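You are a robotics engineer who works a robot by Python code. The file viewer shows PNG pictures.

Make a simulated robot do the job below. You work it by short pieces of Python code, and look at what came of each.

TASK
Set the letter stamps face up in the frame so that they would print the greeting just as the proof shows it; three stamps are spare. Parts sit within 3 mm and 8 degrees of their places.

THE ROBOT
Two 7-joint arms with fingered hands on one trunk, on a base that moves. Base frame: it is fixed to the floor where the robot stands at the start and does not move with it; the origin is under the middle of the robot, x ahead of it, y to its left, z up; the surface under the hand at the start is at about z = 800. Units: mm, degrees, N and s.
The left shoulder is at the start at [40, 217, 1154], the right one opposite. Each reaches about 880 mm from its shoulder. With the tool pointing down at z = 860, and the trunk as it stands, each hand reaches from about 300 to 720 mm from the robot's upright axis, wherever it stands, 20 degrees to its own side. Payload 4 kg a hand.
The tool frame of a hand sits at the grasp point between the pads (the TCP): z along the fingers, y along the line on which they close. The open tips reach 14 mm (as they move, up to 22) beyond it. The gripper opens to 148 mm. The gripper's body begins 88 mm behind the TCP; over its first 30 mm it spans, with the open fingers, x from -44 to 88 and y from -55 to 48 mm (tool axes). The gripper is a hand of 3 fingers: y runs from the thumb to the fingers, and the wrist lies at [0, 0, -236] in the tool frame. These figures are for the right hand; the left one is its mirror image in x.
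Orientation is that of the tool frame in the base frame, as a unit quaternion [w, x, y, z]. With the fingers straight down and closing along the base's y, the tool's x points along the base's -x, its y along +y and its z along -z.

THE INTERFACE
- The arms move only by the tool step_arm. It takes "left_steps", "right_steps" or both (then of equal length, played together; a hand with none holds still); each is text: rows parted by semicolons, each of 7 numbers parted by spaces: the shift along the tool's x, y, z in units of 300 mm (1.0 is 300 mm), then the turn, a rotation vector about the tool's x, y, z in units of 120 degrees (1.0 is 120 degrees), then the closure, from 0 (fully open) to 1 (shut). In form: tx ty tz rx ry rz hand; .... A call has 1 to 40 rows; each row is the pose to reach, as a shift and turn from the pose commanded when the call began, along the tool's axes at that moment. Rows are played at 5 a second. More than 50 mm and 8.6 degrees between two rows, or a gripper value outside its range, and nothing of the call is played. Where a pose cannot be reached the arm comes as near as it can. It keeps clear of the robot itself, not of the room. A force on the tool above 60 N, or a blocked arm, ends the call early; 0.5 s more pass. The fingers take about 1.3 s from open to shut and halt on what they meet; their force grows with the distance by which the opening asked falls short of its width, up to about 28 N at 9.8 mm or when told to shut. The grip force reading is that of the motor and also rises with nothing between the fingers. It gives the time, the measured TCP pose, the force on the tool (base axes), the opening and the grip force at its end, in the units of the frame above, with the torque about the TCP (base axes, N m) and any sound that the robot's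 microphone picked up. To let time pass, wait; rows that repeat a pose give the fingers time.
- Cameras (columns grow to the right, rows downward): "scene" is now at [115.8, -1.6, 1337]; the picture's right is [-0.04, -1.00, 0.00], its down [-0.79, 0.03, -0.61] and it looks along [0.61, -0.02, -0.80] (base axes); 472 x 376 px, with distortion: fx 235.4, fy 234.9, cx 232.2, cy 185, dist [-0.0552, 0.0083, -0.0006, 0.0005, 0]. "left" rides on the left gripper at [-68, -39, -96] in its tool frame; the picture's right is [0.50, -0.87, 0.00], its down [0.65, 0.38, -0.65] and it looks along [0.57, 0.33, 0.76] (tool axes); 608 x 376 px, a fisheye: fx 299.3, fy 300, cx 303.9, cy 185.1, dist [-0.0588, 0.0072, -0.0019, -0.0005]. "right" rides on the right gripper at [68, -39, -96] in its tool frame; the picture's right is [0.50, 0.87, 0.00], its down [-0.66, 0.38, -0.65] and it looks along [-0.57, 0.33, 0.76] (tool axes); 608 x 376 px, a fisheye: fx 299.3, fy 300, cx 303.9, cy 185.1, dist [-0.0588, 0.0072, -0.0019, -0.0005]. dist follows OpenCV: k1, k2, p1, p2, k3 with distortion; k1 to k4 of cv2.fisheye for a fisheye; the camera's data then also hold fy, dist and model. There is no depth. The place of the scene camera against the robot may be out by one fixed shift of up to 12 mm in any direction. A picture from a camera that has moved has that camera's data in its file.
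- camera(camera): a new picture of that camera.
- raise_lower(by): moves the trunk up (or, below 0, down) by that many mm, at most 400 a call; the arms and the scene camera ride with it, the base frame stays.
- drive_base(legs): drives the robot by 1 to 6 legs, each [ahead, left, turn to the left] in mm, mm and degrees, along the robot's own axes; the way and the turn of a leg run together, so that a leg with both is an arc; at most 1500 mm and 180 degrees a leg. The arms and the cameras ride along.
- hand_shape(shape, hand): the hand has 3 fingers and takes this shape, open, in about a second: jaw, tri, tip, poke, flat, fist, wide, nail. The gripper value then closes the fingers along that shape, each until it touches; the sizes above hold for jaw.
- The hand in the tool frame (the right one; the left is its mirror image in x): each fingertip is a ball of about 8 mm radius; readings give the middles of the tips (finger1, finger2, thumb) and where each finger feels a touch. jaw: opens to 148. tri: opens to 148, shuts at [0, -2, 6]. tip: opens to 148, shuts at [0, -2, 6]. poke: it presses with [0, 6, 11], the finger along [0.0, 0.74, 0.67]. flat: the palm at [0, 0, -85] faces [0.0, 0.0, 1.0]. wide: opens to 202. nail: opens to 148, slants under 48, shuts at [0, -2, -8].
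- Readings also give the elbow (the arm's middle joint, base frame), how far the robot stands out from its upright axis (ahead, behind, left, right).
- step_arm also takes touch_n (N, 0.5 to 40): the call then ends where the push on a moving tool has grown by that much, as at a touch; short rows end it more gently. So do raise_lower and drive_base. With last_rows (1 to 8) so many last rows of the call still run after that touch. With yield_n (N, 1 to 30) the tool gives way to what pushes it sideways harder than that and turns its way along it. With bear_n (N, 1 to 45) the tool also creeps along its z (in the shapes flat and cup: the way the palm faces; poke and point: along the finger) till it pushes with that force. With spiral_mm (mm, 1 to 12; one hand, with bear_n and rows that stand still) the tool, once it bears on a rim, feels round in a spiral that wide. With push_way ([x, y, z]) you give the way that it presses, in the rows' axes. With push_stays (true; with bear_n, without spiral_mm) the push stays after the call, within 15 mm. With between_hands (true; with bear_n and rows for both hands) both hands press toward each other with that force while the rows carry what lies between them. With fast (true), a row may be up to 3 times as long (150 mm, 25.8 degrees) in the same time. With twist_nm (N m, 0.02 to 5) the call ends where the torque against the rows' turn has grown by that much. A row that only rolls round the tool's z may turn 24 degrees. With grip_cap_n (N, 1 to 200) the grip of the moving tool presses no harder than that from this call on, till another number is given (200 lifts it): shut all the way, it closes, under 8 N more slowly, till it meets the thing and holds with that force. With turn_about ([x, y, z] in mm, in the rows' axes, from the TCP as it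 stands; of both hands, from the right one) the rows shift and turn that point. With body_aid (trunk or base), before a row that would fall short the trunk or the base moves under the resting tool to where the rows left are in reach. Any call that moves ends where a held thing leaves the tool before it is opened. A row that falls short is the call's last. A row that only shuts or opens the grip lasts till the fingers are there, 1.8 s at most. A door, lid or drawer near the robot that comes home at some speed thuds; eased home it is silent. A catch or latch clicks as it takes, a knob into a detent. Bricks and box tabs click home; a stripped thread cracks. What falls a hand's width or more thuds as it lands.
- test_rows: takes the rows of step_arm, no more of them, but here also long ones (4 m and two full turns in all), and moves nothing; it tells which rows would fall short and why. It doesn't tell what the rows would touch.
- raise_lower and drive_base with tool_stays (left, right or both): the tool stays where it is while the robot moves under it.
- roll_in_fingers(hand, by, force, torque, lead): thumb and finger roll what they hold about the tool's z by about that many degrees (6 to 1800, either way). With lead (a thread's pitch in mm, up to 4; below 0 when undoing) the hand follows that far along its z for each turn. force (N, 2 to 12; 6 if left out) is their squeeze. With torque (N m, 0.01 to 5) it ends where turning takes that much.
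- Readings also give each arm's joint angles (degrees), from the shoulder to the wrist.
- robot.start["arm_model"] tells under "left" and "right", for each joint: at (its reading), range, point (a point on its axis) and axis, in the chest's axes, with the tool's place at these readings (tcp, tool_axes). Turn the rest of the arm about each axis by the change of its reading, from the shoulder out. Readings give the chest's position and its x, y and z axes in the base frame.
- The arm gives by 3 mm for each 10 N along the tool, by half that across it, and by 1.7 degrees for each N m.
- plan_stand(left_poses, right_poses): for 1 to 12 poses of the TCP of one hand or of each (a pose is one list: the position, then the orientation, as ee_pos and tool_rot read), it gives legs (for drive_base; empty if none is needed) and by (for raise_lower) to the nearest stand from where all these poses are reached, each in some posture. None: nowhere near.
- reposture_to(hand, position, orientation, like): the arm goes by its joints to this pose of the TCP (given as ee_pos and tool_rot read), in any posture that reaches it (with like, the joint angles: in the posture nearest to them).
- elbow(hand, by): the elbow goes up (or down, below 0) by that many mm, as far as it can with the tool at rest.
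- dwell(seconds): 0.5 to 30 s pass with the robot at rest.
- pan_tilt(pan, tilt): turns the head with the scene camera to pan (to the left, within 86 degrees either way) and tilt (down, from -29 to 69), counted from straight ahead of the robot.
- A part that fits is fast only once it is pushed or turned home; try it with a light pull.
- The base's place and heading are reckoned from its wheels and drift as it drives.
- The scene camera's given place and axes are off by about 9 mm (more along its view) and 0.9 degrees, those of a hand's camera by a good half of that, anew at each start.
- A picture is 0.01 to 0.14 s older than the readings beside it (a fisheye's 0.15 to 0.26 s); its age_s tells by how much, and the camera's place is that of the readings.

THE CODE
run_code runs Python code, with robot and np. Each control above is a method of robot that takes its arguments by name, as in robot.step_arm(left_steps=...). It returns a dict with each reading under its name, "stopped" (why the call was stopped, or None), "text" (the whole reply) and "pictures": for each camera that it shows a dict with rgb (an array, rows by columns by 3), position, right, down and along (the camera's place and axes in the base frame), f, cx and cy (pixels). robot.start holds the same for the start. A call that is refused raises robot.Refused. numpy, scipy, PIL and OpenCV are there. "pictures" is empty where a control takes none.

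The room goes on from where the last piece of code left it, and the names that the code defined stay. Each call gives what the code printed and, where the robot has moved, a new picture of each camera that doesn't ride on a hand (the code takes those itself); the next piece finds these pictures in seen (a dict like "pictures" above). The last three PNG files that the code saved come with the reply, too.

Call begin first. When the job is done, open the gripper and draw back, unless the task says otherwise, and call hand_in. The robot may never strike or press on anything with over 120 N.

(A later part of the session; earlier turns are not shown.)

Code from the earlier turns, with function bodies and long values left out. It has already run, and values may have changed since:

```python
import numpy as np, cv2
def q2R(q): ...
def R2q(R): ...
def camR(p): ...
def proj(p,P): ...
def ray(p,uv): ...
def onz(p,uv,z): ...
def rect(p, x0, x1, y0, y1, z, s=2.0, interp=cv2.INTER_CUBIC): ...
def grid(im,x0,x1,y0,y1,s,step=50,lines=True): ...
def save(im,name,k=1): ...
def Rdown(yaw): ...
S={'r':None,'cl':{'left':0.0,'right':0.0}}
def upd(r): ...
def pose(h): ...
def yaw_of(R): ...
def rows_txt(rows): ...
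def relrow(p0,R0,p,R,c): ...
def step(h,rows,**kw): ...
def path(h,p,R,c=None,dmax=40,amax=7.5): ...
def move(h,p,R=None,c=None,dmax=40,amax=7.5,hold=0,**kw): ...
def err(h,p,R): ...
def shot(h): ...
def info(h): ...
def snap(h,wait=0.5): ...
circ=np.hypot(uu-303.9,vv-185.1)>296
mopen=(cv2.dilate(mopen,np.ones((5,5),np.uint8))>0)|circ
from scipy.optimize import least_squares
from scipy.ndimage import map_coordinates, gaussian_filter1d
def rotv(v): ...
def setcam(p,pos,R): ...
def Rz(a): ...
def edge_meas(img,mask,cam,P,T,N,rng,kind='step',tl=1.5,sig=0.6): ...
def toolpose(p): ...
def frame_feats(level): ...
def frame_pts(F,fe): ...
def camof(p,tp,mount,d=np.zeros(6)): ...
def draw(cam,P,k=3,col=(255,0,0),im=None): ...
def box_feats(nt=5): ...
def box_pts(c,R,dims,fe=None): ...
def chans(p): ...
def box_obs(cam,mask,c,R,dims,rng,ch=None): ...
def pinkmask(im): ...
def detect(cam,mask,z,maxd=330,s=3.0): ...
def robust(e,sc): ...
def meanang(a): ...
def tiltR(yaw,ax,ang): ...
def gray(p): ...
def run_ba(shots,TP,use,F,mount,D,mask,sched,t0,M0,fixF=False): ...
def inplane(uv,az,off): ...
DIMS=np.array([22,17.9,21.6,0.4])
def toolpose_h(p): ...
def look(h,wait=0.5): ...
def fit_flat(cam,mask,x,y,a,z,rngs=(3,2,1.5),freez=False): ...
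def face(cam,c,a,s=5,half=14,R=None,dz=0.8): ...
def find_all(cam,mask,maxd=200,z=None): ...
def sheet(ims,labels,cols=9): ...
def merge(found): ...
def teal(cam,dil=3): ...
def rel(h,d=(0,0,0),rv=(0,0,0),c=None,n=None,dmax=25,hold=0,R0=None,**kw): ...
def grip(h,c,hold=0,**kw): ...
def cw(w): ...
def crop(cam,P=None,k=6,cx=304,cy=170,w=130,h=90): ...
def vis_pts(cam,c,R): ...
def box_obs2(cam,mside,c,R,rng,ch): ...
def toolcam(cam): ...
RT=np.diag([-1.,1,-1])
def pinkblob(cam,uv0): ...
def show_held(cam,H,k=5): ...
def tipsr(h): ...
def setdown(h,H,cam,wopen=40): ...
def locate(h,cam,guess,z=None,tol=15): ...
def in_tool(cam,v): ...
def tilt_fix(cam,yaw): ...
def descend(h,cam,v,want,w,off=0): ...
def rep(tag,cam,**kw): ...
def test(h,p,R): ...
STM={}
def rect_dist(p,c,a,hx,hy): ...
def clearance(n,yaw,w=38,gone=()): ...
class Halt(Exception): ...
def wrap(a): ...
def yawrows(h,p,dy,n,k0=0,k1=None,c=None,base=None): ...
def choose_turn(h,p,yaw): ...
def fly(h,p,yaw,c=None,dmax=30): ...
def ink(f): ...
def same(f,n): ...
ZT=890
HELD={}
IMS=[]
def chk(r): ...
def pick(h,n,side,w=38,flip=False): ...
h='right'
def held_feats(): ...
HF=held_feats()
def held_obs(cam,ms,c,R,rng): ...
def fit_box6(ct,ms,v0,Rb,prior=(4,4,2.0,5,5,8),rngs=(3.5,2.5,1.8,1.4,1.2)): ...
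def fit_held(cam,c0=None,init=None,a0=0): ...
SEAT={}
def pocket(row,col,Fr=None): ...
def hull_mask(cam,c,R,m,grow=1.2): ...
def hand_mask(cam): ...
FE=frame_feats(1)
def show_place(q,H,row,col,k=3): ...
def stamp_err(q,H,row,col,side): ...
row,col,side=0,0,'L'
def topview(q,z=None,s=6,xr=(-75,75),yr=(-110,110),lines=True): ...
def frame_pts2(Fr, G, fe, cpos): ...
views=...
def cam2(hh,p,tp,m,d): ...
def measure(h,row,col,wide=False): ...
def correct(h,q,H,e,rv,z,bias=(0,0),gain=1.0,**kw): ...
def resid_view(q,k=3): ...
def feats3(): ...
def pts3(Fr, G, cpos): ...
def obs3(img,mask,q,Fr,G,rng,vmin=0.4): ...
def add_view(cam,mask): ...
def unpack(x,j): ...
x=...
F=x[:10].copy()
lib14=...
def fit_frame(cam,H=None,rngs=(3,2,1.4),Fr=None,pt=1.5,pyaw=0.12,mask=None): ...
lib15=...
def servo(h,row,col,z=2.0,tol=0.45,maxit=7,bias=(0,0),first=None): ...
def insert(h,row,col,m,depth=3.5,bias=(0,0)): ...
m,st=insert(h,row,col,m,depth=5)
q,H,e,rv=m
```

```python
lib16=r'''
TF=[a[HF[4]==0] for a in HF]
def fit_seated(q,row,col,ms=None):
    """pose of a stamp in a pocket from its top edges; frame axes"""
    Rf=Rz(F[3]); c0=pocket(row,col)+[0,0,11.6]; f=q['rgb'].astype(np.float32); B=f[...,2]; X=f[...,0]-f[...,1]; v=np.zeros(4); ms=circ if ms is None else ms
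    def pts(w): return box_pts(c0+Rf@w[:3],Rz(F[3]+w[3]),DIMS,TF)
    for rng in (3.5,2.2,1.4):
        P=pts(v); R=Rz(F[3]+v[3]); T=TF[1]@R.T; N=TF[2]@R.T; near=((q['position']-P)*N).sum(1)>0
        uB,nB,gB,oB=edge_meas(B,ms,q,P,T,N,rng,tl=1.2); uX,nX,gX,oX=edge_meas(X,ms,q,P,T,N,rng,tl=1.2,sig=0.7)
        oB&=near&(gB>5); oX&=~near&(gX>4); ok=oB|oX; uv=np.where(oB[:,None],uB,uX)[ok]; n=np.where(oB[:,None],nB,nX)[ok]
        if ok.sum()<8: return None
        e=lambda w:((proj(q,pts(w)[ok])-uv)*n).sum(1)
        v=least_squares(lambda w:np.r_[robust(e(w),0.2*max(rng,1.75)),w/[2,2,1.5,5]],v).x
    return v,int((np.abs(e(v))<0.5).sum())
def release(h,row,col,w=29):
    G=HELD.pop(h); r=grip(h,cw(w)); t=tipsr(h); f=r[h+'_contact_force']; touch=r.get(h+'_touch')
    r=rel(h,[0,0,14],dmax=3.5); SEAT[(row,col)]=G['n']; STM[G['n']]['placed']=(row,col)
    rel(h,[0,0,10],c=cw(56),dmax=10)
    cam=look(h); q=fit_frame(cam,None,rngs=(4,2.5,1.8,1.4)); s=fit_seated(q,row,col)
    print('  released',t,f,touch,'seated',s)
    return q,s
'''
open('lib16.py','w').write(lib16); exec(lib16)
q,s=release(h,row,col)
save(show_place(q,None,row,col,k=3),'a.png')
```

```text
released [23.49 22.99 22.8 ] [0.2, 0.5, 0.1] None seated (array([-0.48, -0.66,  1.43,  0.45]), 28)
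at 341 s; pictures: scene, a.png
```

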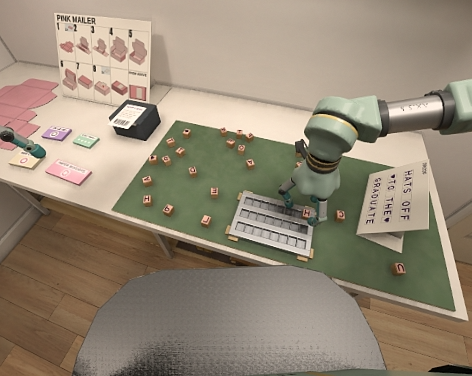

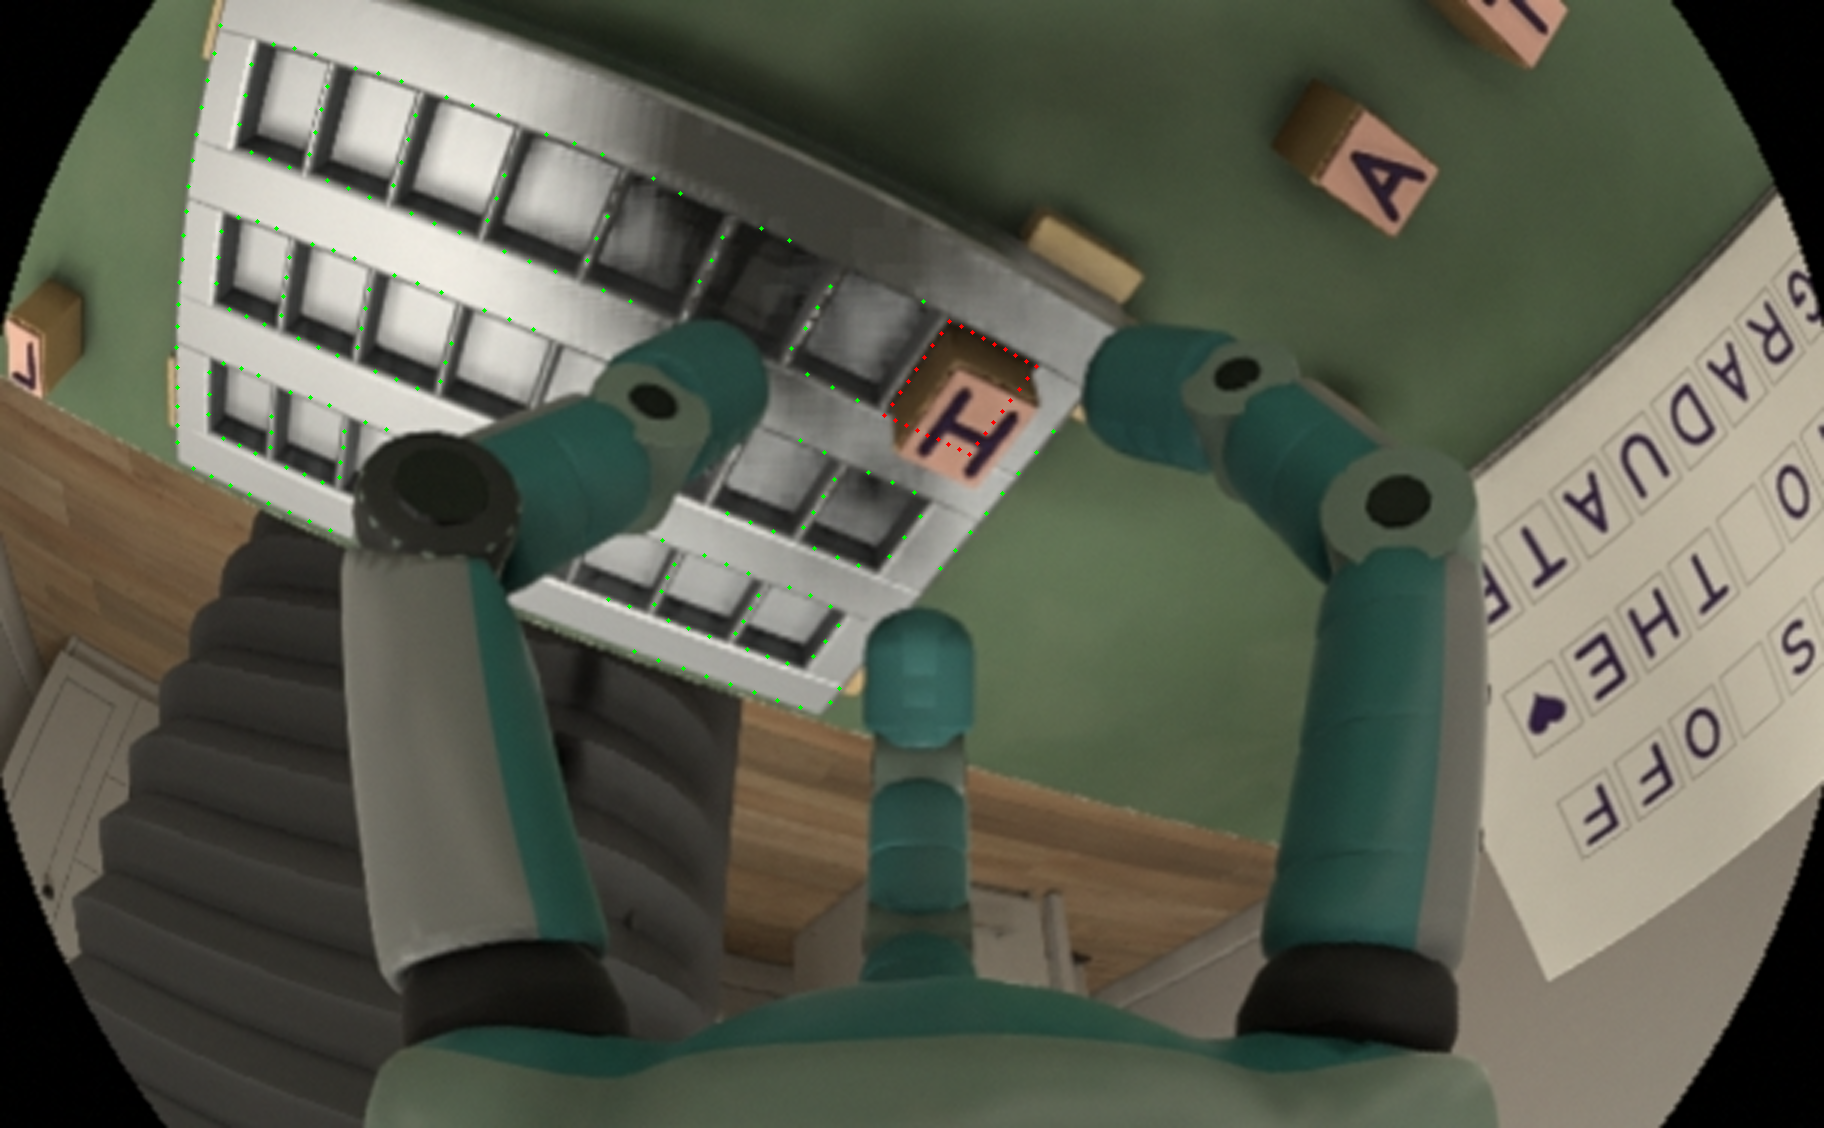

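```python
qs=[q]
for yw in (80,-10):
    p_=pocket(0,0); fly(h,[p_[0],p_[1],872],yw); cam=look(h); q=fit_frame(cam,None,rngs=(4,2.5,1.8,1.4)); qs.append(q); print(q['fit']['d'],q['fit']['n'],fit_seated(q,0,0))
def multi_seated(qs,row,col,v0=(0,0,0.7,0,0,0)):
    Rf=Rz(F[3]); c0=pocket(row,col)+[0,0,11.6]; v=np.array(v0,float)
    def RR(w): return Rf@rotv(w[3:])
    def pts(w): return box_pts(c0+Rf@w[:3],RR(w),DIMS,TF)
    for rng in (3,2,1.4):
        ob=[]
        for q in qs:
            f=q['rgb'].astype(np.float32); B=f[...,2]; X=f[...,0]-f[...,1]; ms=q.get('hm',circ)
            P=pts(v); R=RR(v); T=TF[1]@R.T; N=TF[2]@R.T; vv_=q['position']-P; near=(vv_*N).sum(1)>0
            if vv_[0,2]/np.linalg.norm(vv_[0])<0.6: continue
            uB,nB,gB,oB=edge_meas(B,ms,q,P,T,N,rng,tl=1.2); uX,nX,gX,oX=edge_meas(X,ms,q,P,T,N,rng,tl=1.2,sig=0.7)
            oB&=near&(gB>5); oX&=~near&(gX>4); ok=oB|oX
            if ok.sum()>8: ob.append((q,ok,np.where(oB[:,None],uB,uX)[ok],np.where(oB[:,None],nB,nX)[ok]))
        e=lambda w:np.concatenate([((proj(q,pts(w)[ok])-uv)*n).sum(1) for q,ok,uv,n in ob])
        v=least_squares(lambda w:np.r_[robust(e(w),0.2*max(rng,1.75)),w/[3,3,3,8,8,8]],v).x
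    return v,len(ob),float(np.median(np.abs(e(v))))
print(multi_seated(qs,0,0))
save(np.hstack([show_place(q,None,0,0,k=6)[70*6:200*6,240*6:370*6] for q in qs[1:]]),'a.png')
```

```text
[-0.17  0.43  0.06  0.02  0.03 -0.02] (72, 60) (array([-0.47,  0.78,  0.98,  0.  ]), 26)
[-0.37  0.73  0.44  0.02  0.01 -0.05] (65, 58) (array([ 0.67,  0.72,  0.58, -0.09]), 27)
(array([ 0.  ,  0.01,  2.49,  0.16, -0.91, -0.01]), 3, 0.2062531120144751)
at 348 s; pictures: scene, a.png
```

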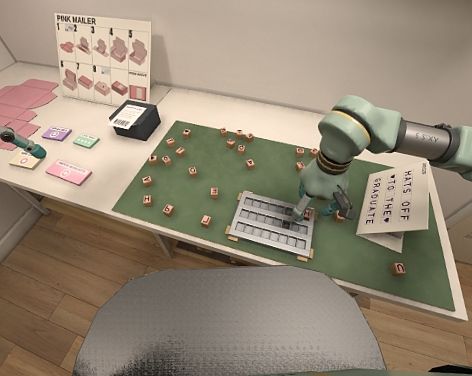

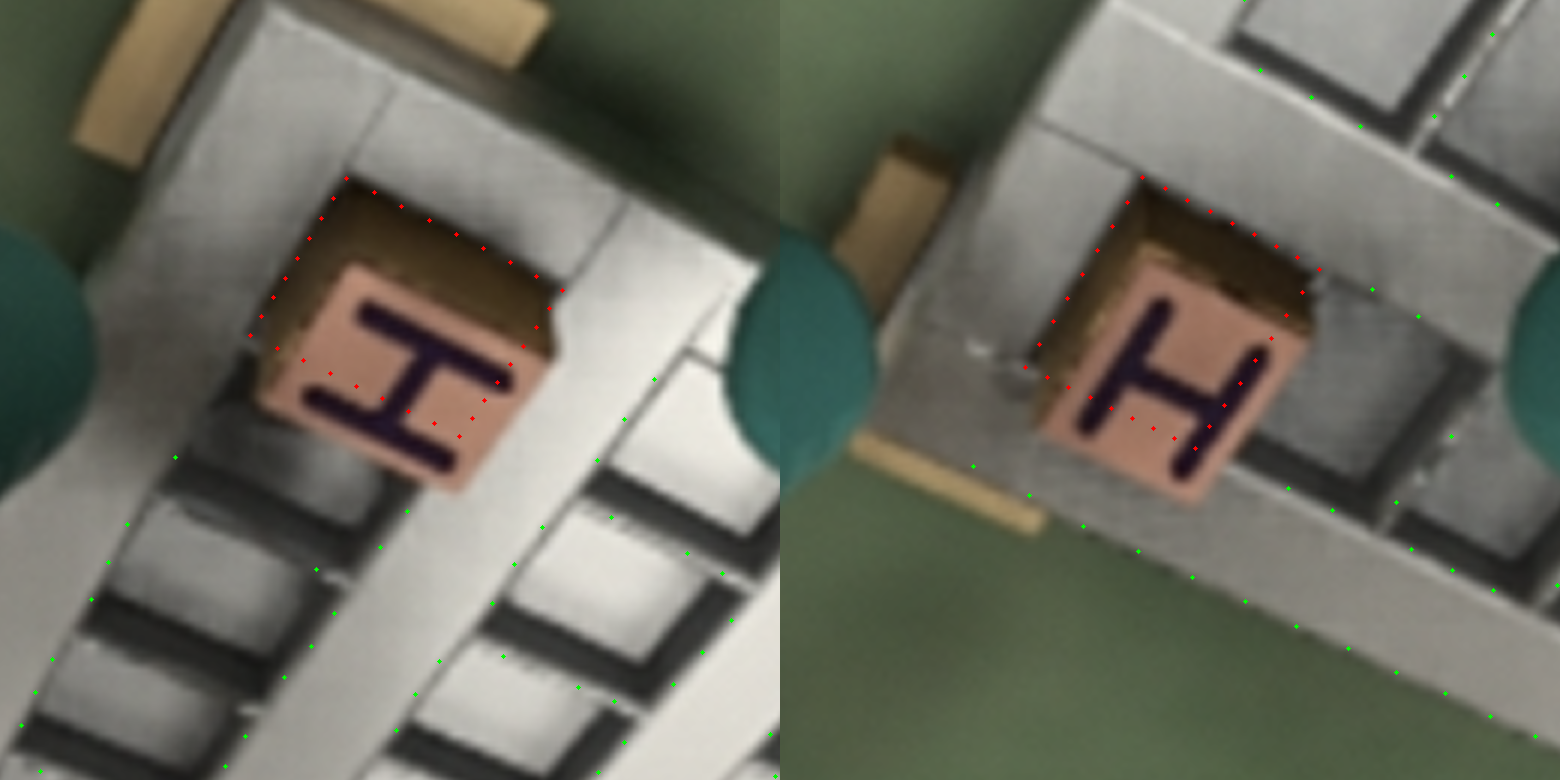

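```python
camsR=[unpack(x,j)[2] for j in range(len(views)) if views[j][0]=='right' and j<13]
objs=[(451.1,-208,-2.9),(514.1,-170.1,86.8),(540.9,-91.8,33.8),(586.4,46.2,-31.4),(628.7,-51.9,64.7),(562.6,-178.4,86.6),(476,122,9)]
Bx=np.array(objs); zt=830.3; dm=np.array([22,17.9,21.6,0.4,0.4])
def pts_d(c,R,dm,cpos):
    P=box_pts(c,R,np.r_[dm[:3],0],HF); N=HF[2]@R.T; top=HF[4]==0; near=((cpos-P)*N).sum(1)>0
    return P-N*(top*np.where(near,dm[3],dm[4]))[:,None]
for rng in (2.5,1.5):
    ob=[]
    for k in range(len(Bx)):
        for c in camsR:
            if np.linalg.norm(c['position'][:2]-Bx[k,:2])<170:
                u=proj(c,np.r_[Bx[k,:2],zt-10]); 
                if not(25<u[0]<583 and 25<u[1]<350) or cv2.dilate(mopen.astype(np.uint8),np.ones((41,41),np.uint8))[int(u[1]),int(u[0])]: continue
                ok,uv,n=held_obs(c,mopen,np.r_[Bx[k,:2],zt],Rz(Bx[k,2]),rng); ob.append((k,c,ok,uv[ok],n[ok]))
    for q in qs:
        c0=pocket(0,0)+[0,0,14.1]; ok,uv,n=held_obs(q,teal(q),c0,Rz(F[3]),rng); ok&=HF[4]==0; ob.append((-1,q,ok,uv[ok],n[ok]))
    def res(w,sc=True):
        B=w[10:].reshape(-1,3); out=[]
        for k,c,ok,uv,n in ob:
            cc,R=(np.r_[B[k,:2],w[5]],Rz(B[k,2])) if k>=0 else (pocket(0,0)+w[6:9],Rz(F[3]+w[9]))
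            e=((proj(c,pts_d(cc,R,w[:5],c['position'])[ok])-uv)*n).sum(1); out.append(robust(e,0.4) if sc else e)
        out.append(((B-objs)/[3,3,5]).ravel()); return np.concatenate(out)
    s=least_squares(res,np.r_[dm,zt,0,0,14.1,0,Bx.ravel()],max_nfev=20); dm=s.x[:5]; zt=s.x[5]; Bx=s.x[10:].reshape(-1,3)
    print(dm,zt,s.x[6:10],len(ob),np.median(np.abs(res(s.x,False))),np.sqrt(np.diag(np.linalg.inv(s.jac.T@s.jac)))[:9])
# pocket floor again
fe=FE; 
for dep in (7,8,9,10):
    es=[]
    for q in qs:
        P,T,N=frame_pts(F,fe); Pb=P-[0,0,dep]; uv,n,g,ok=edge_meas(gray(q),q['fit']['mask'],q,Pb,T,-N,3)
        v=q['position']-P; v/=np.linalg.norm(v,axis=1,keepdims=True); ok&=(g>8)&(fe[4]>0)&((v*N).sum(1)>0.4); es+=list(((proj(q,Pb)-uv)*n).sum(1)[ok])
    print(dep,len(es),np.median(es))
```

```text
[21.76 17.83 21.36  0.56  0.02] 830.2497048255972 [-0.03  0.01 13.45  0.26] 14 0.1791496664013042 [0.04 0.04 0.09 0.03 0.03 0.07 0.03 0.04 0.08]
[21.77 17.84 21.32  0.61 -0.01] 830.1056241627348 [-0.03  0.   13.37  0.27] 13 0.1684395102551318 [0.04 0.04 0.09 0.04 0.03 0.08 0.03 0.04 0.08]
7 94 2.2933804922239203
8 104 1.5132968184965496
9 105 0.738562218792295
10 104 -0.0432790628139822
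at 348 s; pictures: none, as the robot has not moved
```

```python
DIMS2=np.array([21.78,17.85,21.32,0.6,0.0]); SEATZ=13.4; ZS=830.2
lib17=r'''
def bp(c,R,cpos,fe=HF):
    P=c+(fe[0]*[DIMS2[0]/2,DIMS2[1]/2,DIMS2[2]])@R.T; N=fe[2]@R.T; near=((cpos-P)*N).sum(1)>0
    return P-N*((fe[4]==0)*np.where(near,DIMS2[3],DIMS2[4]))[:,None]
def held_obs(cam,ms,c,R,rng,nobot=False):
    f=cam['rgb'].astype(np.float32); B=f[...,2]; X=f[...,0]-f[...,1]
    P=bp(c,R,cam['position']); T=HF[1]@R.T; N1=HF[2]@R.T; N2=HF[3]@R.T; kind=HF[4]
    v=cam['position']-P; v/=np.linalg.norm(v,axis=1,keepdims=True); f1=(v*N1).sum(1); f2=(v*N2).sum(1)
    N=N1.copy(); k2=kind==2; N[k2]=np.where((f1[k2]<0)[:,None],N1[k2],N2[k2])
    uvB,nB,gB,okB=edge_meas(B,circ,cam,P,T,N,rng,tl=1.2)
    uvX,nX,gX,okX=edge_meas(X,circ,cam,P,T,N,rng,tl=1.0,sig=0.7)
    near=(kind==0)&(f1>0.0); okB&=near&(gB>6)
    side=((kind==1)&(f2>0.12)&(not nobot))|(k2&(f1*f2<0)&(np.maximum(f1,f2)>0.1))
    def at(m,u): return map_coordinates(m.astype(np.float32),[u[:,1],u[:,0]],order=0,cval=1)>0
    side&=~at(ms,uvX)&~at(ms,uvX-nX*1.5)
    okX&=(((kind==0)&~near)&(gX>5))|(side&(gX>2.0))
    return okB|okX,np.where(okB[:,None],uvB,uvX),np.where(okB[:,None],nB,nX)
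def fit_box6(ct,ms,v0,Rb,prior=(4,4,2.0,5,5,8),rngs=(3.5,2.5,1.8,1.4,1.2),nobot=False):
    v=np.array(v0,float); vi=v.copy()
    for rng in rngs:
        ok,uv,n=held_obs(ct,ms,v[:3],rotv(v[3:])@Rb,rng,nobot)
        if ok.sum()<10: return None
        def e(w): return ((proj(ct,bp(w[:3],rotv(w[3:])@Rb,ct['position'])[ok])-uv[ok])*n[ok]).sum(1)
        s=least_squares(lambda w:np.r_[robust(e(w),0.2*max(rng,1.75)),(w-vi)/np.array(prior)],v); v=s.x
    H=dict(v=v,c=v[:3],R=rotv(v[3:])@Rb,n=int(ok.sum()),nb=int((ok&(HF[4]>0)).sum()),rms=np.median(np.abs(e(v))),uv=uv[ok],good=int((np.abs(e(v))<0.5).sum()))
    H['bot']=H['c']+H['R']@[0,0,-DIMS2[2]]
    return H
def measure(h,row,col,wide=False,inside=False):
    G=HELD[h]; cam=look(h)
    H=fit_box6(toolcam(cam),teal(cam,3),G['H']['v'],RT,prior=(1,1,0.5,1,1,3),nobot=True) if inside else fit_held(cam,init=G['H']['v'])
    if H is None: raise Halt('stamp not seen')
    G['H']=H
    q=fit_frame(cam,H,rngs=(7,4,2.5,1.8,1.4),pt=3,pyaw=0.2) if wide else fit_frame(cam,H,rngs=(4,2.5,1.8,1.4))
    e,rv,bot=stamp_err(q,H,row,col,G['side']); f=q['fit']; G['q']=q
    print('   err',np.round(e,1),'turn',np.round(rv,1),'| held',np.round(H['v'],1),H['nb'],'| frame',np.round(f['d'][[0,1,2,5]],1),f['n'],f['tot'],'%.2f'%f['rms'])
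    if min(f['n'])<6 or sum(f['n'])<0.55*f['tot']: save(show_place(q,H,row,col),'a.png'); raise Halt('frame fit doubtful')
    return q,H,e,rv
def fit_seated(q,row,col,ms=None):
    Rf=Rz(F[3]); c0=pocket(row,col)+[0,0,SEATZ]; f=q['rgb'].astype(np.float32); B=f[...,2]; X=f[...,0]-f[...,1]; v=np.zeros(4); ms=circ if ms is None else ms
    def pts(w): return bp(c0+Rf@w[:3],Rz(F[3]+w[3]),q['position'],TF)
    for rng in (3.5,2.2,1.4):
        P=pts(v); R=Rz(F[3]+v[3]); T=TF[1]@R.T; N=TF[2]@R.T; near=((q['position']-P)*N).sum(1)>0
        uB,nB,gB,oB=edge_meas(B,ms,q,P,T,N,rng,tl=1.2); uX,nX,gX,oX=edge_meas(X,ms,q,P,T,N,rng,tl=1.2,sig=0.7)
        oB&=near&(gB>5); oX&=~near&(gX>4); ok=oB|oX; uv=np.where(oB[:,None],uB,uX)[ok]; n=np.where(oB[:,None],nB,nX)[ok]
        if ok.sum()<8: return None
        e=lambda w:((proj(q,pts(w)[ok])-uv)*n).sum(1)
        v=least_squares(lambda w:np.r_[robust(e(w),0.2*max(rng,1.75)),w/[2,2,1.0,5]],v).x
    return np.round(v,1),int((np.abs(e(v))<0.5).sum())
def insert(h,row,col,m,depth=3.5,bias=(0,0)):
    q,H,e,rv=m; v0=H['v'].copy()
    d=Rz(F[3])@np.r_[(np.array(bias)-e[:2])*0.4,-depth-e[2]]
    r=rel(h,d,R0=q['tR'],dmax=0.8,touch_n=2.5); st=bool(r['stopped'])
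    q,H,e,rv=measure(h,row,col,inside=True); print('   force',S['r'][h+'_mean force'],'moved in hand',np.round(H['v']-v0,1))
    return (q,H,e,rv),st,H['v']-v0
def place(h,row,col,depth=4.0,w=29,bias=(0,0),go=True):
    G=HELD[h]; H=G['H']; yaw=F[3]+(180 if G['side']=='L' else 0); print('place',G['n'],row,col)
    tcp=pocket(row,col)-Rdown(yaw)@H['bot']+[0,0,24]
    if go: fly(h,[tcp[0],tcp[1],ZT-10],yaw); chk(move(h,tcp,yaw,dmax=15))
    m=measure(h,row,col,wide=True)
    chk(correct(h,*m,17,bias,dmax=5)); m=measure(h,row,col)
    for k in range(3):
        if np.abs(m[2][:2]-bias).max()<1.2 and np.abs(m[3]).max()<3: break
        chk(correct(h,*m,17,bias,dmax=5)); m=measure(h,row,col)
    for tr in range(4):
        m=servo(h,row,col,z=2.2,tol=0.5,bias=bias,first=m)
        if np.abs(m[2][:2]-bias).max()>0.8: raise Halt('cannot centre')
        m,st,dv=insert(h,row,col,m,depth,bias); e=m[2]
        if e[2]<-1.8 and np.abs(e[:2]).max()<1.9 and np.abs(dv[3:]).max()<4.5 and dv[2]>-1.2: break
        print('   not in; lifting'); rel(h,[0,0,3-e[2]],dmax=2); m=measure(h,row,col)
    else: raise Halt('did not go in')
    q,s=release(h,row,col,w)
    IMS.append(cv2.resize(q['rgb'][50:230,200:420],None,fx=2.4,fy=2.4,interpolation=cv2.INTER_CUBIC))
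    if s is None or np.abs(s[0][:2]).max()>2 or abs(s[0][2])>1.6 or abs(s[0][3])>7 or s[1]<14: save(show_place(q,None,row,col),'a.png'); raise Halt('seat doubtful')
    rel(h,[0,0,ZT-pose(h)[0][2]]); return q
def showims(name='b.png',cols=3):
    if not IMS: return
    hh=max(i.shape[0] for i in IMS); ww=max(i.shape[1] for i in IMS); rows=(len(IMS)+cols-1)//cols; out=np.zeros((rows*hh,min(cols,len(IMS))*ww,3),np.uint8)
    for k,i in enumerate(IMS): out[k//cols*hh:k//cols*hh+i.shape[0],k%cols*ww:k%cols*ww+i.shape[1]]=i
    save(out,name); IMS.clear()
'''
open('lib17.py','w').write(lib17); exec(lib17)
lib14=lib14.replace('[0,0,11.6]','[0,0,SEATZ]'); exec(lib14)
for q in qs: print(fit_seated(q,0,0))
IMS.clear(); WANT=np.array([0,9.8,2.3])
rel(h,[0,0,20])
try:
    pick(h,'A2','L'); place(h,0,1)
finally: showims()
```

```text
(array([-0.3, -0.4, -0.5,  0.4]), 28)
(array([-0.2,  0.6, -0.9,  0.1]), 28)
(array([ 0.4,  0.4, -1.3,  0. ]), 27)
pick A2 clearance (np.float64(7.8), 'frame')
  at [ 514.87 -169.59   87.16  830.46] match 0.94 (turned 0.30)
  in tool [-0.19  9.92  1.99] 0.6
  shut [19.39 19.81  5.66] 2.5
  held [-1.61 10.    1.98  1.64 -0.01  3.08] 41 0.11 [17.67 19.67  5.66] 3.4
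place A2 0 1
   err [-0.3 -1.  24.8] turn [-2.5 -0.4  1. ] | held [-1.5 10.3  2.2  2.5 -0.9  1.1] 12 | frame [ 0.3  0.2  1.2 -0. ] (80, 66) 163 0.12
   err [ 0.  -0.1 16.6] turn [-0.  -0.3  0.4] | held [-1.5 10.4  2.3  2.6 -1.   1. ] 12 | frame [ 0.7  0.4  0.6 -0. ] (75, 75) 175 0.15
   err [1.  0.9 3.9] turn [ 0.5  0.4 -0. ] | held [-0.5  9.8  0.8  2.2 -0.3  0.6] 11 | frame [ 0.4  0.2  0.1 -0. ] (73, 77) 171 0.16
   err [-1.3  0.   0.2] turn [-0.  -0.5  0.4] | held [-1.4 10.3  2.1  2.6 -1.3  1. ] 12 | frame [0.4 0.5 0.3 0. ] (75, 77) 169 0.15
   err [0.6 0.5 3.5] turn [0.3 0.1 0. ] | held [-0.8 10.   1.2  2.4 -0.7  0.6] 12 | frame [ 0.5  0.7  0.3 -0. ] (74, 73) 169 0.17
   err [0.7 0.2 2.1] turn [ 0.1 -0.   0.2] | held [-1.  10.   1.5  2.5 -0.7  0.8] 12 | frame [ 0.5  1.   0.3 -0. ] (75, 74) 169 0.16
   err [ 0.1 -0.2  2.6] turn [ 0.8  0.2 -0.3] | held [-0.6  9.9  0.9  1.9 -0.5  0.3] 12 | frame [1.1 0.5 0.  0. ] (72, 80) 171 0.17
   err [ 0.   0.3 -4.3] turn [-1.2  1.6  0.3] | held [-1.2 10.1  1.8  4.1  0.6  0.9] 1 | frame [ 1.5  0.6 -0.1  0. ] (73, 73) 169 0.13
   force [0.14, -0.07, -0.1] moved in hand [-0.5  0.2  0.9  2.2  1.1  0.6]
  released [22.23 22.19 21.8 ] [-0.2, -0.5, -0.2] None seated (array([-0.4, -0.5, -0.6,  0. ]), 28)
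at 387 s; pictures: scene, b.png
```

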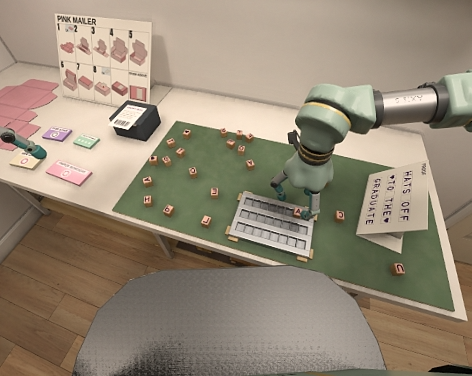

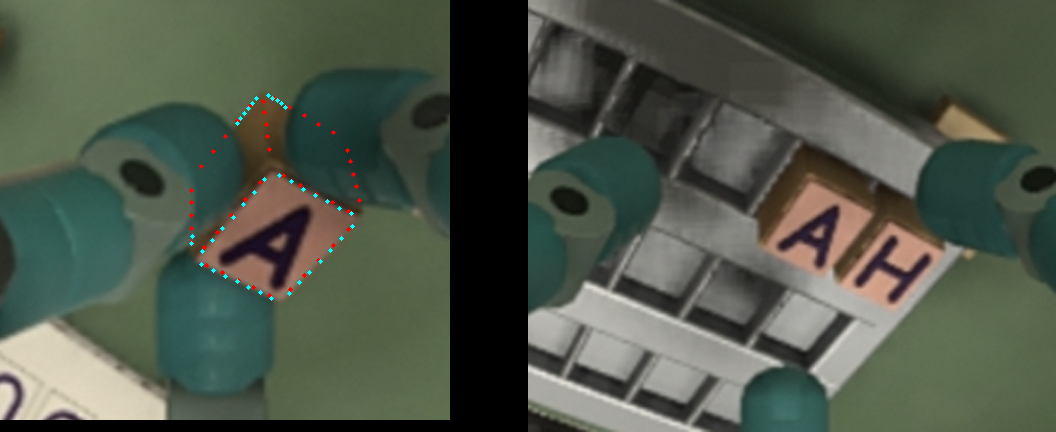

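```python
lib18=r'''
def measure(h,row,col,wide=False,inside=False):
    G=HELD[h]; cam=look(h); v0=G['H']['v'].copy()
    if wide:
        H=fit_held(cam,init=v0); G['z0']=0.5*(H['v'][2]+v0[2])-0.3; v0=H['v'].copy()
    if inside: H=fit_box6(toolcam(cam),teal(cam,3),v0,RT,prior=(1,1,0.25,1,1,3),nobot=True)
    else:
        v0[2]=G['z0']; H=fit_box6(toolcam(cam),teal(cam,3),v0,RT,prior=(2,2,0.08,3,3,5),rngs=(2.5,1.8,1.4,1.2))
    if H is None or H['good']<16: save(cam['rgb'],'a.png',3); raise Halt('stamp not seen well')
    G['H']=H
    q=fit_frame(cam,H,rngs=(7,4,2.5,1.8,1.4),pt=3,pyaw=0.2) if wide else fit_frame(cam,H,rngs=(4,2.5,1.8,1.4))
    e,rv,bot=stamp_err(q,H,row,col,G['side']); f=q['fit']; G['q']=q
    print('   err',np.round(e,1),'turn',np.round(rv,1),'| held',np.round(H['v'],1),H['nb'],H['good'],'| frame',np.round(f['d'][[0,1,2,5]],1),f['n'],f['tot'])
    if min(f['n'])<6 or sum(f['n'])<0.55*f['tot']: save(show_place(q,H,row,col),'a.png'); raise Halt('frame fit doubtful')
    return q,H,e,rv
'''
open('lib18.py','w').write(lib18); exec(lib18)
try:
    pick(h,'T14','L'); place(h,0,2)
finally: showims()
```

```text
pick T14 clearance (np.float64(34.3), 'E0')
  at [ 562.31 -178.63   86.62  830.55] match 0.94 (turned 0.52)
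  in tool [-0.4  9.5  2.7] -0.4
  shut [20.49 17.4   5.7 ] 2.9
  held [0.3  9.97 3.84 2.75 0.09 1.87] 43 0.09 [20.49 17.4   7.1 ] 2.6
place T14 0 2
   err [-1.3  0.5 23.5] turn [-1.8  0.9  0.6] | held [-0.   9.8  3.5  1.8  0.5  0.5] 15 36 | frame [ 0.7  1.   0.1 -0. ] (61, 66) 146
   err [ 0.9 -0.4 16.6] turn [-0.3 -0.4  1.1] | held [ 0.1 10.1  3.5  2.   0.2  1.6] 15 38 | frame [0.6 0.8 0.4 0. ] (58, 71) 148
   err [0.1 0.1 2.5] turn [-0.3  0.   0.9] | held [ 0.1 10.1  3.5  2.1  0.6  1.5] 15 34 | frame [ 0.5  0.4 -0.4  0. ] (59, 71) 147
STOPPED: stopped in row 9 (right hand): the force on the tool changed by as much as was asked; the commanded pose now lies on the row's line, as far along as the tool got
   err [-0.3  0.2 -2.3] turn [-0.9 -0.6  1. ] | held [ 0.1 10.3  3.5  2.6 -0.2  1.6] 0 20 | frame [-0.2  1.3  0.1  0.1] (59, 68) 146
   force [-0.33, -0.07, 0.05] moved in hand [-0.   0.3  0.   0.5 -0.8  0.1]
  released [23.17 22.46 21.7 ] [0.0, 0.7, -0.1] None seated (array([ 0.1, -0.1, -0.4,  0.6]), 27)
at 414 s; pictures: scene, b.png
```

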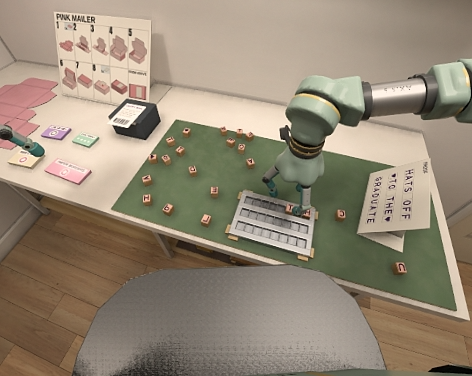

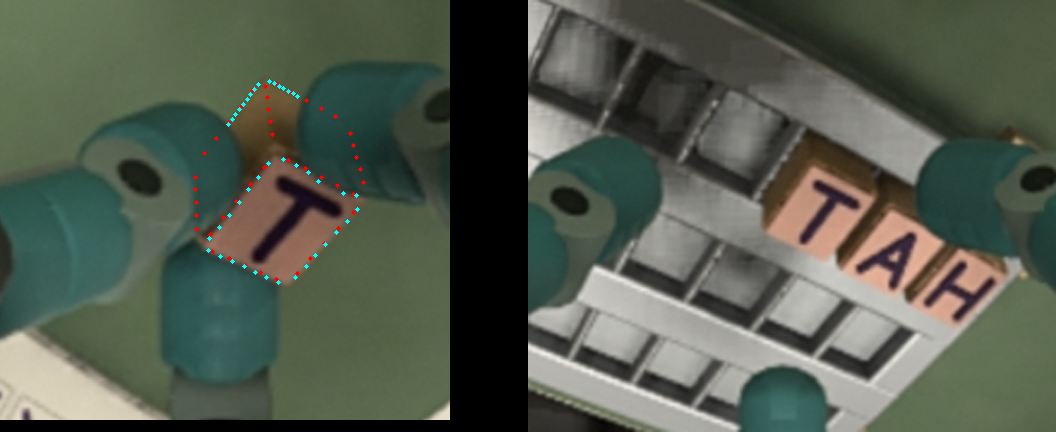

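```python
s=STM['S11']; faces=[]
for yw in (120,210):
    tcp=np.array([s['x'],s['y'],0])-Rdown(yw)@[45,-26,0]
    try: fly(h,[tcp[0],tcp[1],862],yw,c=cw(100))
    except Halt as ex: print(ex); continue
    cam=look(h); v=locate(h,cam,[s['x'],s['y'],s['a']]); print(v)
    f=face(cam,np.r_[v[:2],v[3]],v[2],s=12,dz=0.8); faces+= [f,f[::-1,::-1]]; rel(h,[0,0,25])
fly(h,[500,-190,930],260,c=0); cam=look(h); save(cam['rgb'][::-1,::-1],'b.png',3)
save(np.hstack(faces),'a.png')
```

```text
[ 674.64 -156.07  148.73  830.77]
[ 675.55 -156.15  149.01  830.59]
at 424 s; pictures: scene, b.png, a.png
```

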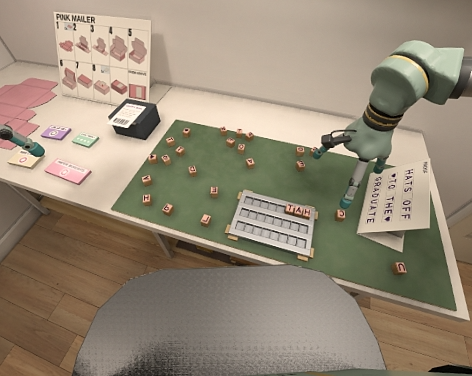

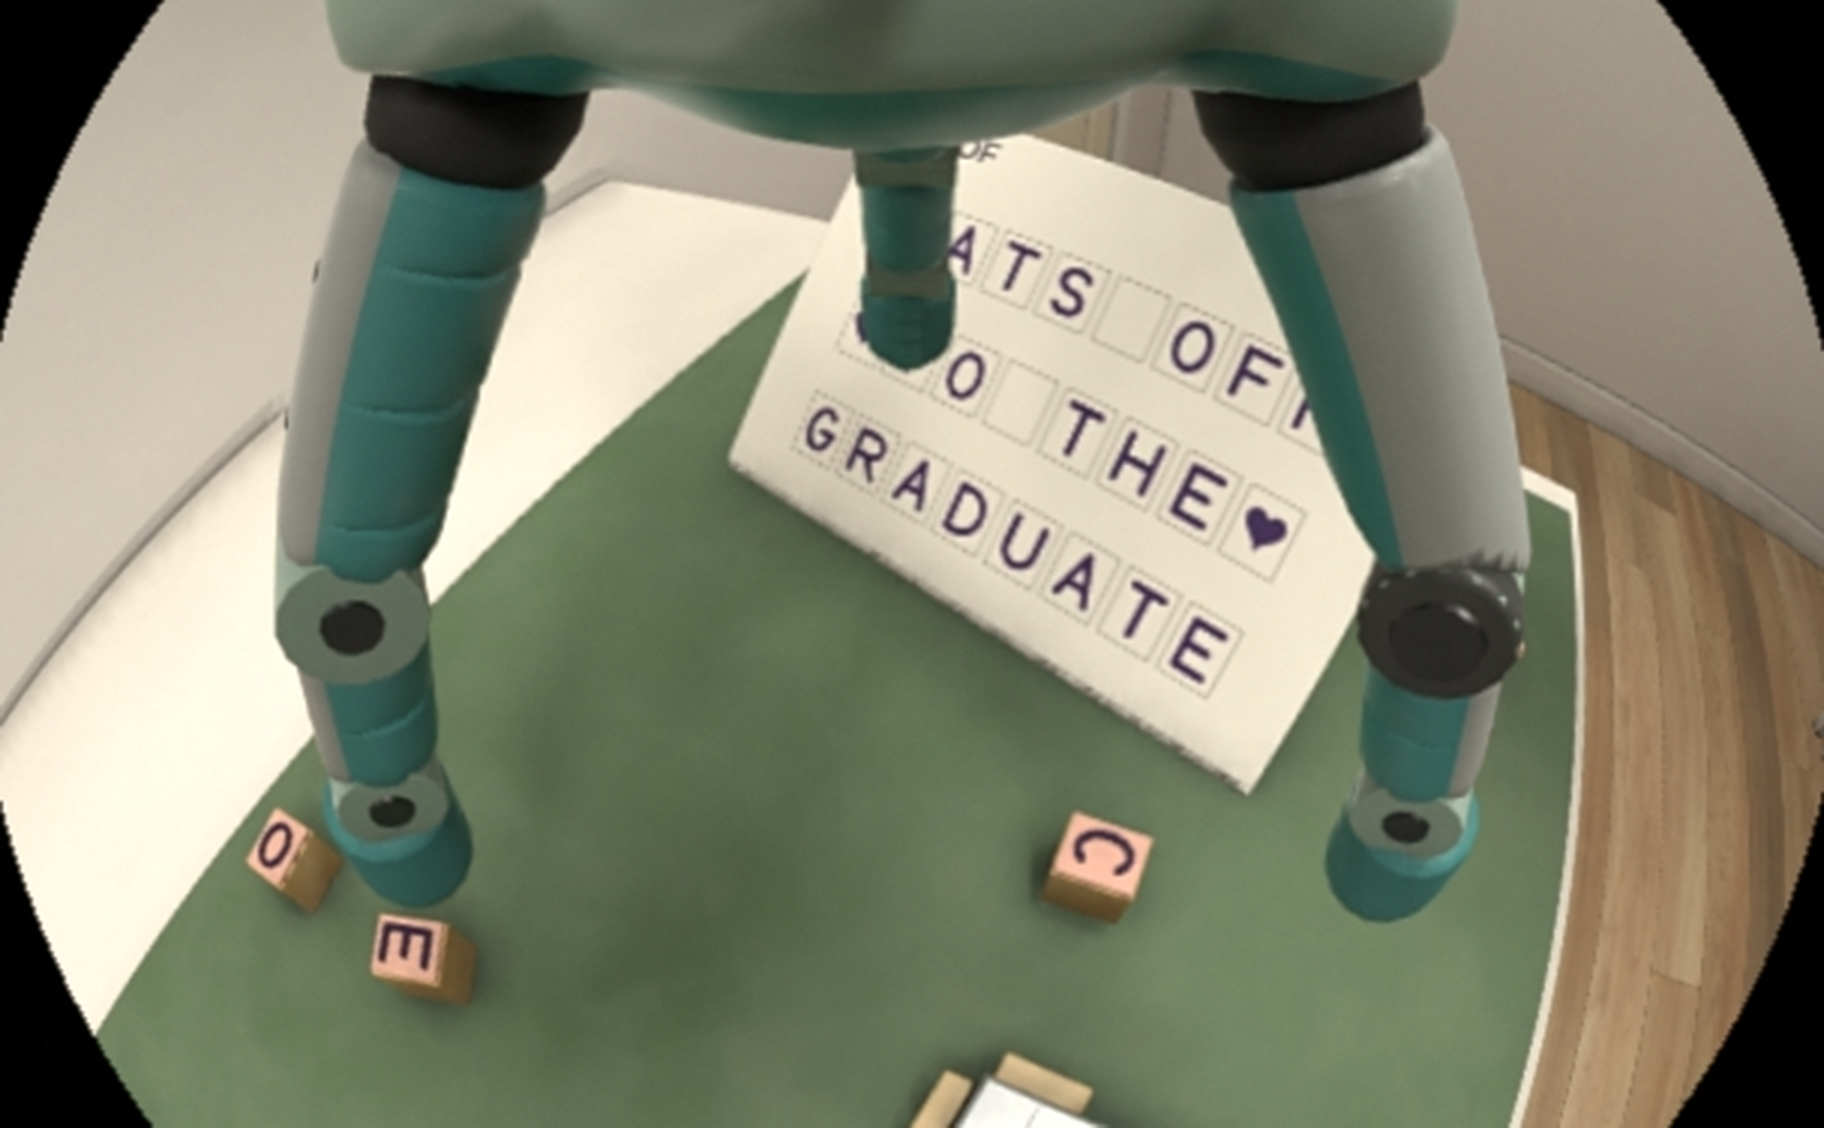

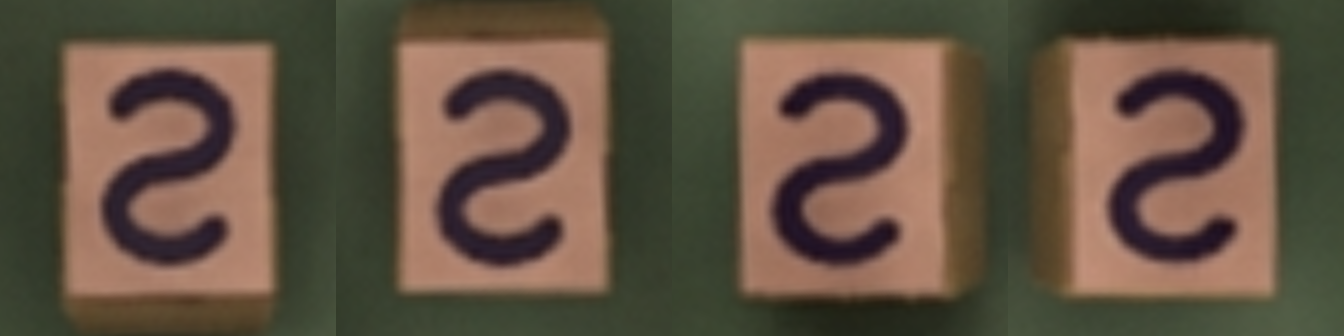

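```python
WANT=np.array([0,9.8,2.0])
try:
    fly(h,[560,-130,910],260,c=cw(56))
    pick(h,'S11','L',flip=True); place(h,0,3)
    pick(h,'O1','L'); place(h,0,5)
finally: showims(cols=2)
```

```text
pick S11 clearance (np.float64(6.5), 'O1')
  at [ 674.95 -156.1   328.75  830.75] match 0.96 (turned 0.98)
  in tool [-0.26  9.79  2.13] 0.1
  shut [18.58 18.7   5.2 ] 3.2
  held [-0.67 10.56  2.47  3.3   1.05 -1.67] 40 0.11 [19.24 18.7   5.8 ] 2.5
place S11 0 3
   err [-1.1  0.9 24. ] turn [-2.1  0.1 -0.9] | held [-0.7 10.3  2.5  2.2 -0.1 -0.8] 13 40 | frame [ 0.  -0.2 -0.2 -0.1] (47, 62) 125
   err [-0.3 -0.2 16.9] turn [-0.1 -0.3  0.6] | held [-0.7 10.4  2.4  2.2 -0.2 -0.1] 13 36 | frame [ 0.8  1.   1.  -0.1] (47, 60) 130
   err [ 0.2 -0.3  2.1] turn [-0.  -0.   0.2] | held [-0.6 10.4  2.4  2.2  0.  -0.5] 12 34 | frame [ 0.6 -0.1  0.  -0. ] (45, 66) 130
   err [ 0.1  0.7 -3.9] turn [-1.2  0.7 -0.3] | held [-0.7 10.4  2.5  3.5  0.5 -1. ] 1 25 | frame [ 0.6  0.6  0.3 -0. ] (43, 63) 121
   force [0.07, -0.09, -0.6] moved in hand [-0.1  0.   0.1  1.3  0.5 -0.5]
  released [23.08 23.31 22.2 ] [0.4, 0.0, 0.6] None seated (array([-0.1, -0.1, -0.7,  0.1]), 28)
pick O1 clearance (np.float64(0.8), 'E0')
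  at [ 669.59 -112.35   93.02  830.99] match 0.98 (turned 0.94)
Traceback (most recent call last):
  File "code50", line 6, in <module>
    pick(h,'O1','L'); place(h,0,5)
    ~~~~^^^^^^^^^^^^
Halt: no room (np.float64(0.7), 'E0')
at 459 s; pictures: scene, b.png
```

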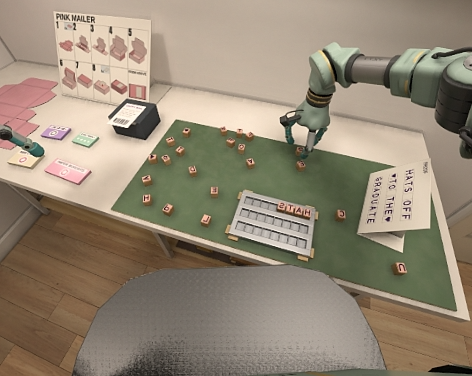

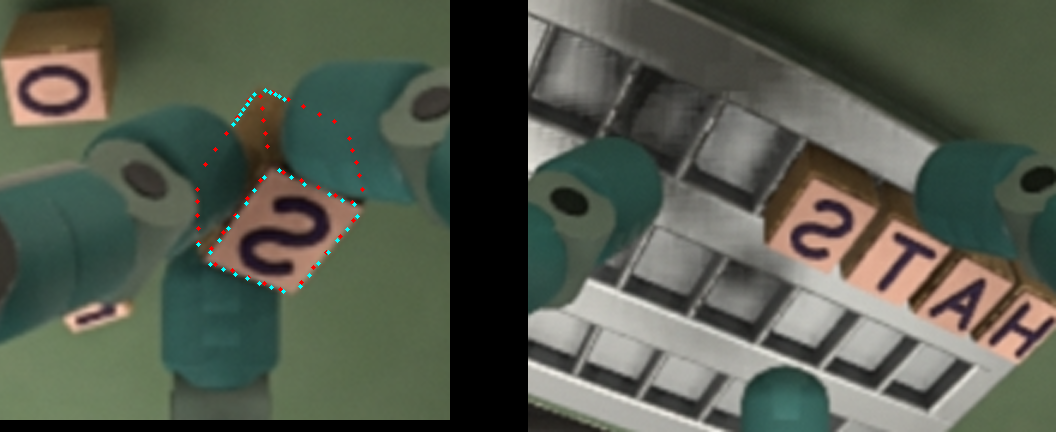

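```python
try:
    rel(h,[0,0,35])
    pick(h,'E0','L'); place(h,1,6)
    pick(h,'O1','L'); place(h,0,5)
finally: showims(cols=2)
```

```text
pick E0 clearance (np.float64(18.6), 'O1')
  at [ 608.02 -111.26   22.6   831.14] match 0.98 (turned 0.33)
  in tool [-0.25  9.16  1.83] 0.3
  shut [18.49 20.71  6.04] 2.7
  held [-1.51  9.78  2.42 -0.26  0.24  0.72] 40 0.15 [18.49 20.26  5.2 ] 3.1
place E0 1 6
   err [-2.   0.8 24.1] turn [-2.9  0.2  2. ] | held [-1.6  9.9  2.3  3.1 -0.2  1.9] 11 37 | frame [ 0.6  0.1  0.1 -0.1] (38, 20) 71
   err [ 1.4  1.  17.5] turn [-0.1 -0.1 -3.3] | held [-1.1  9.9  2.3  3.1 -0.2 -1.3] 11 34 | frame [ 0.1  1.  -0.  -0.1] (37, 22) 73
   err [-0.5  0.5 16. ] turn [ 0.2 -0.3 -0.3] | held [-1.1  9.9  2.3  3.  -0.2 -1.7] 11 38 | frame [ 0.2  0.8 -0.3 -0.1] (38, 18) 72
   err [-0.6 -1.1  3. ] turn [ 0.7 -1.   0.3] | held [-1.5 10.   2.3  2.2 -0.9 -1.1] 10 37 | frame [ 1.5  0.5  0.2 -0. ] (35, 21) 66
   err [-0.8 -0.2  2.8] turn [ 1.1 -1.2  0.3] | held [-1.6 10.   2.3  1.9 -1.1 -1.1] 12 39 | frame [-0.3  1.5 -0.6 -0. ] (35, 20) 64
   err [0.5 0.4 1.1] turn [-0.4  0.5  1.8] | held [-1.7 10.1  2.3  3.7  0.2  0.4] 11 39 | frame [ 0.8  0.1  0.2 -0.1] (32, 19) 60
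   err [0.3 0.2 3.2] turn [-0.1  0.8  0.2] | held [-1.6 10.1  2.3  3.4  0.6  0.1] 11 36 | frame [ 0.9  0.4 -0.5  0. ] (34, 20) 65
   err [ 0.1  0.3 -4.5] turn [-0.6  0.6  0.2] | held [-1.7 10.1  2.3  4.   0.4  0.1] 1 29 | frame [1.1 0.3 0.6 0. ] (39, 14) 65
   force [0.12, 0.15, 0.0] moved in hand [-0.1 -0.   0.   0.5 -0.2 -0. ]
  released [22.74 22.36 21.7 ] [0.9, -0.5, 0.3] None seated (array([-0.2, -0.2, -0.7,  0.2]), 28)
pick O1 clearance (99, None)
  at [ 669.72 -110.81   92.82  830.97] match 1.00 (turned 0.95)
  in tool [-0.01  9.57  2.57] 0.1
  shut [20.67 19.11  7.11] 2.8
  held [0.43 9.87 2.77 4.48 0.95 0.35] 39 0.08 [20.67 18.48  7.11] 3.1
place O1 0 5
   err [-0.3  0.3 23.1] turn [-3.  -0.2  1.1] | held [ 0.7  9.9  2.8  2.7 -0.5  1. ] 16 38 | frame [-0.3  0.9 -0.2 -0.1] (45, 34) 95
   err [ 0.9  0.2 17.2] turn [ 0.2 -0.  -0.3] | held [ 0.8  9.9  2.8  2.6 -0.6  0.9] 17 39 | frame [ 0.5  0.3  0.  -0. ] (45, 37) 99
   err [0.7 0.3 2.3] turn [-0.2  0.9 -0.8] | held [0.7 9.9 2.7 3.1 0.3 0.3] 15 42 | frame [ 1.2  0.1  0.3 -0.1] (36, 36) 86
   err [-0.3  0.   2.3] turn [-0.5  0.8 -1. ] | held [ 0.7 10.   2.8  3.3  0.   0.1] 16 41 | frame [ 0.7  0.3 -0.3 -0.1] (37, 36) 87
   err [-0.3 -0.5 -3.5] turn [-1.7  0.9 -0.1] | held [ 0.3 10.7  2.9  4.6 -0.   1.1] 1 27 | frame [ 1.   1.4 -0.  -0.1] (40, 33) 85
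   force [0.56, 0.26, 0.11] moved in hand [-0.4  0.7  0.1  1.3 -0.1  1. ]
  released [24.22 22.79 22.4 ] [-0.5, 0.1, 1.5] None seated (array([-0.5, -0.5, -0.8,  0.2]), 28)
at 519 s; pictures: scene, b.png
```

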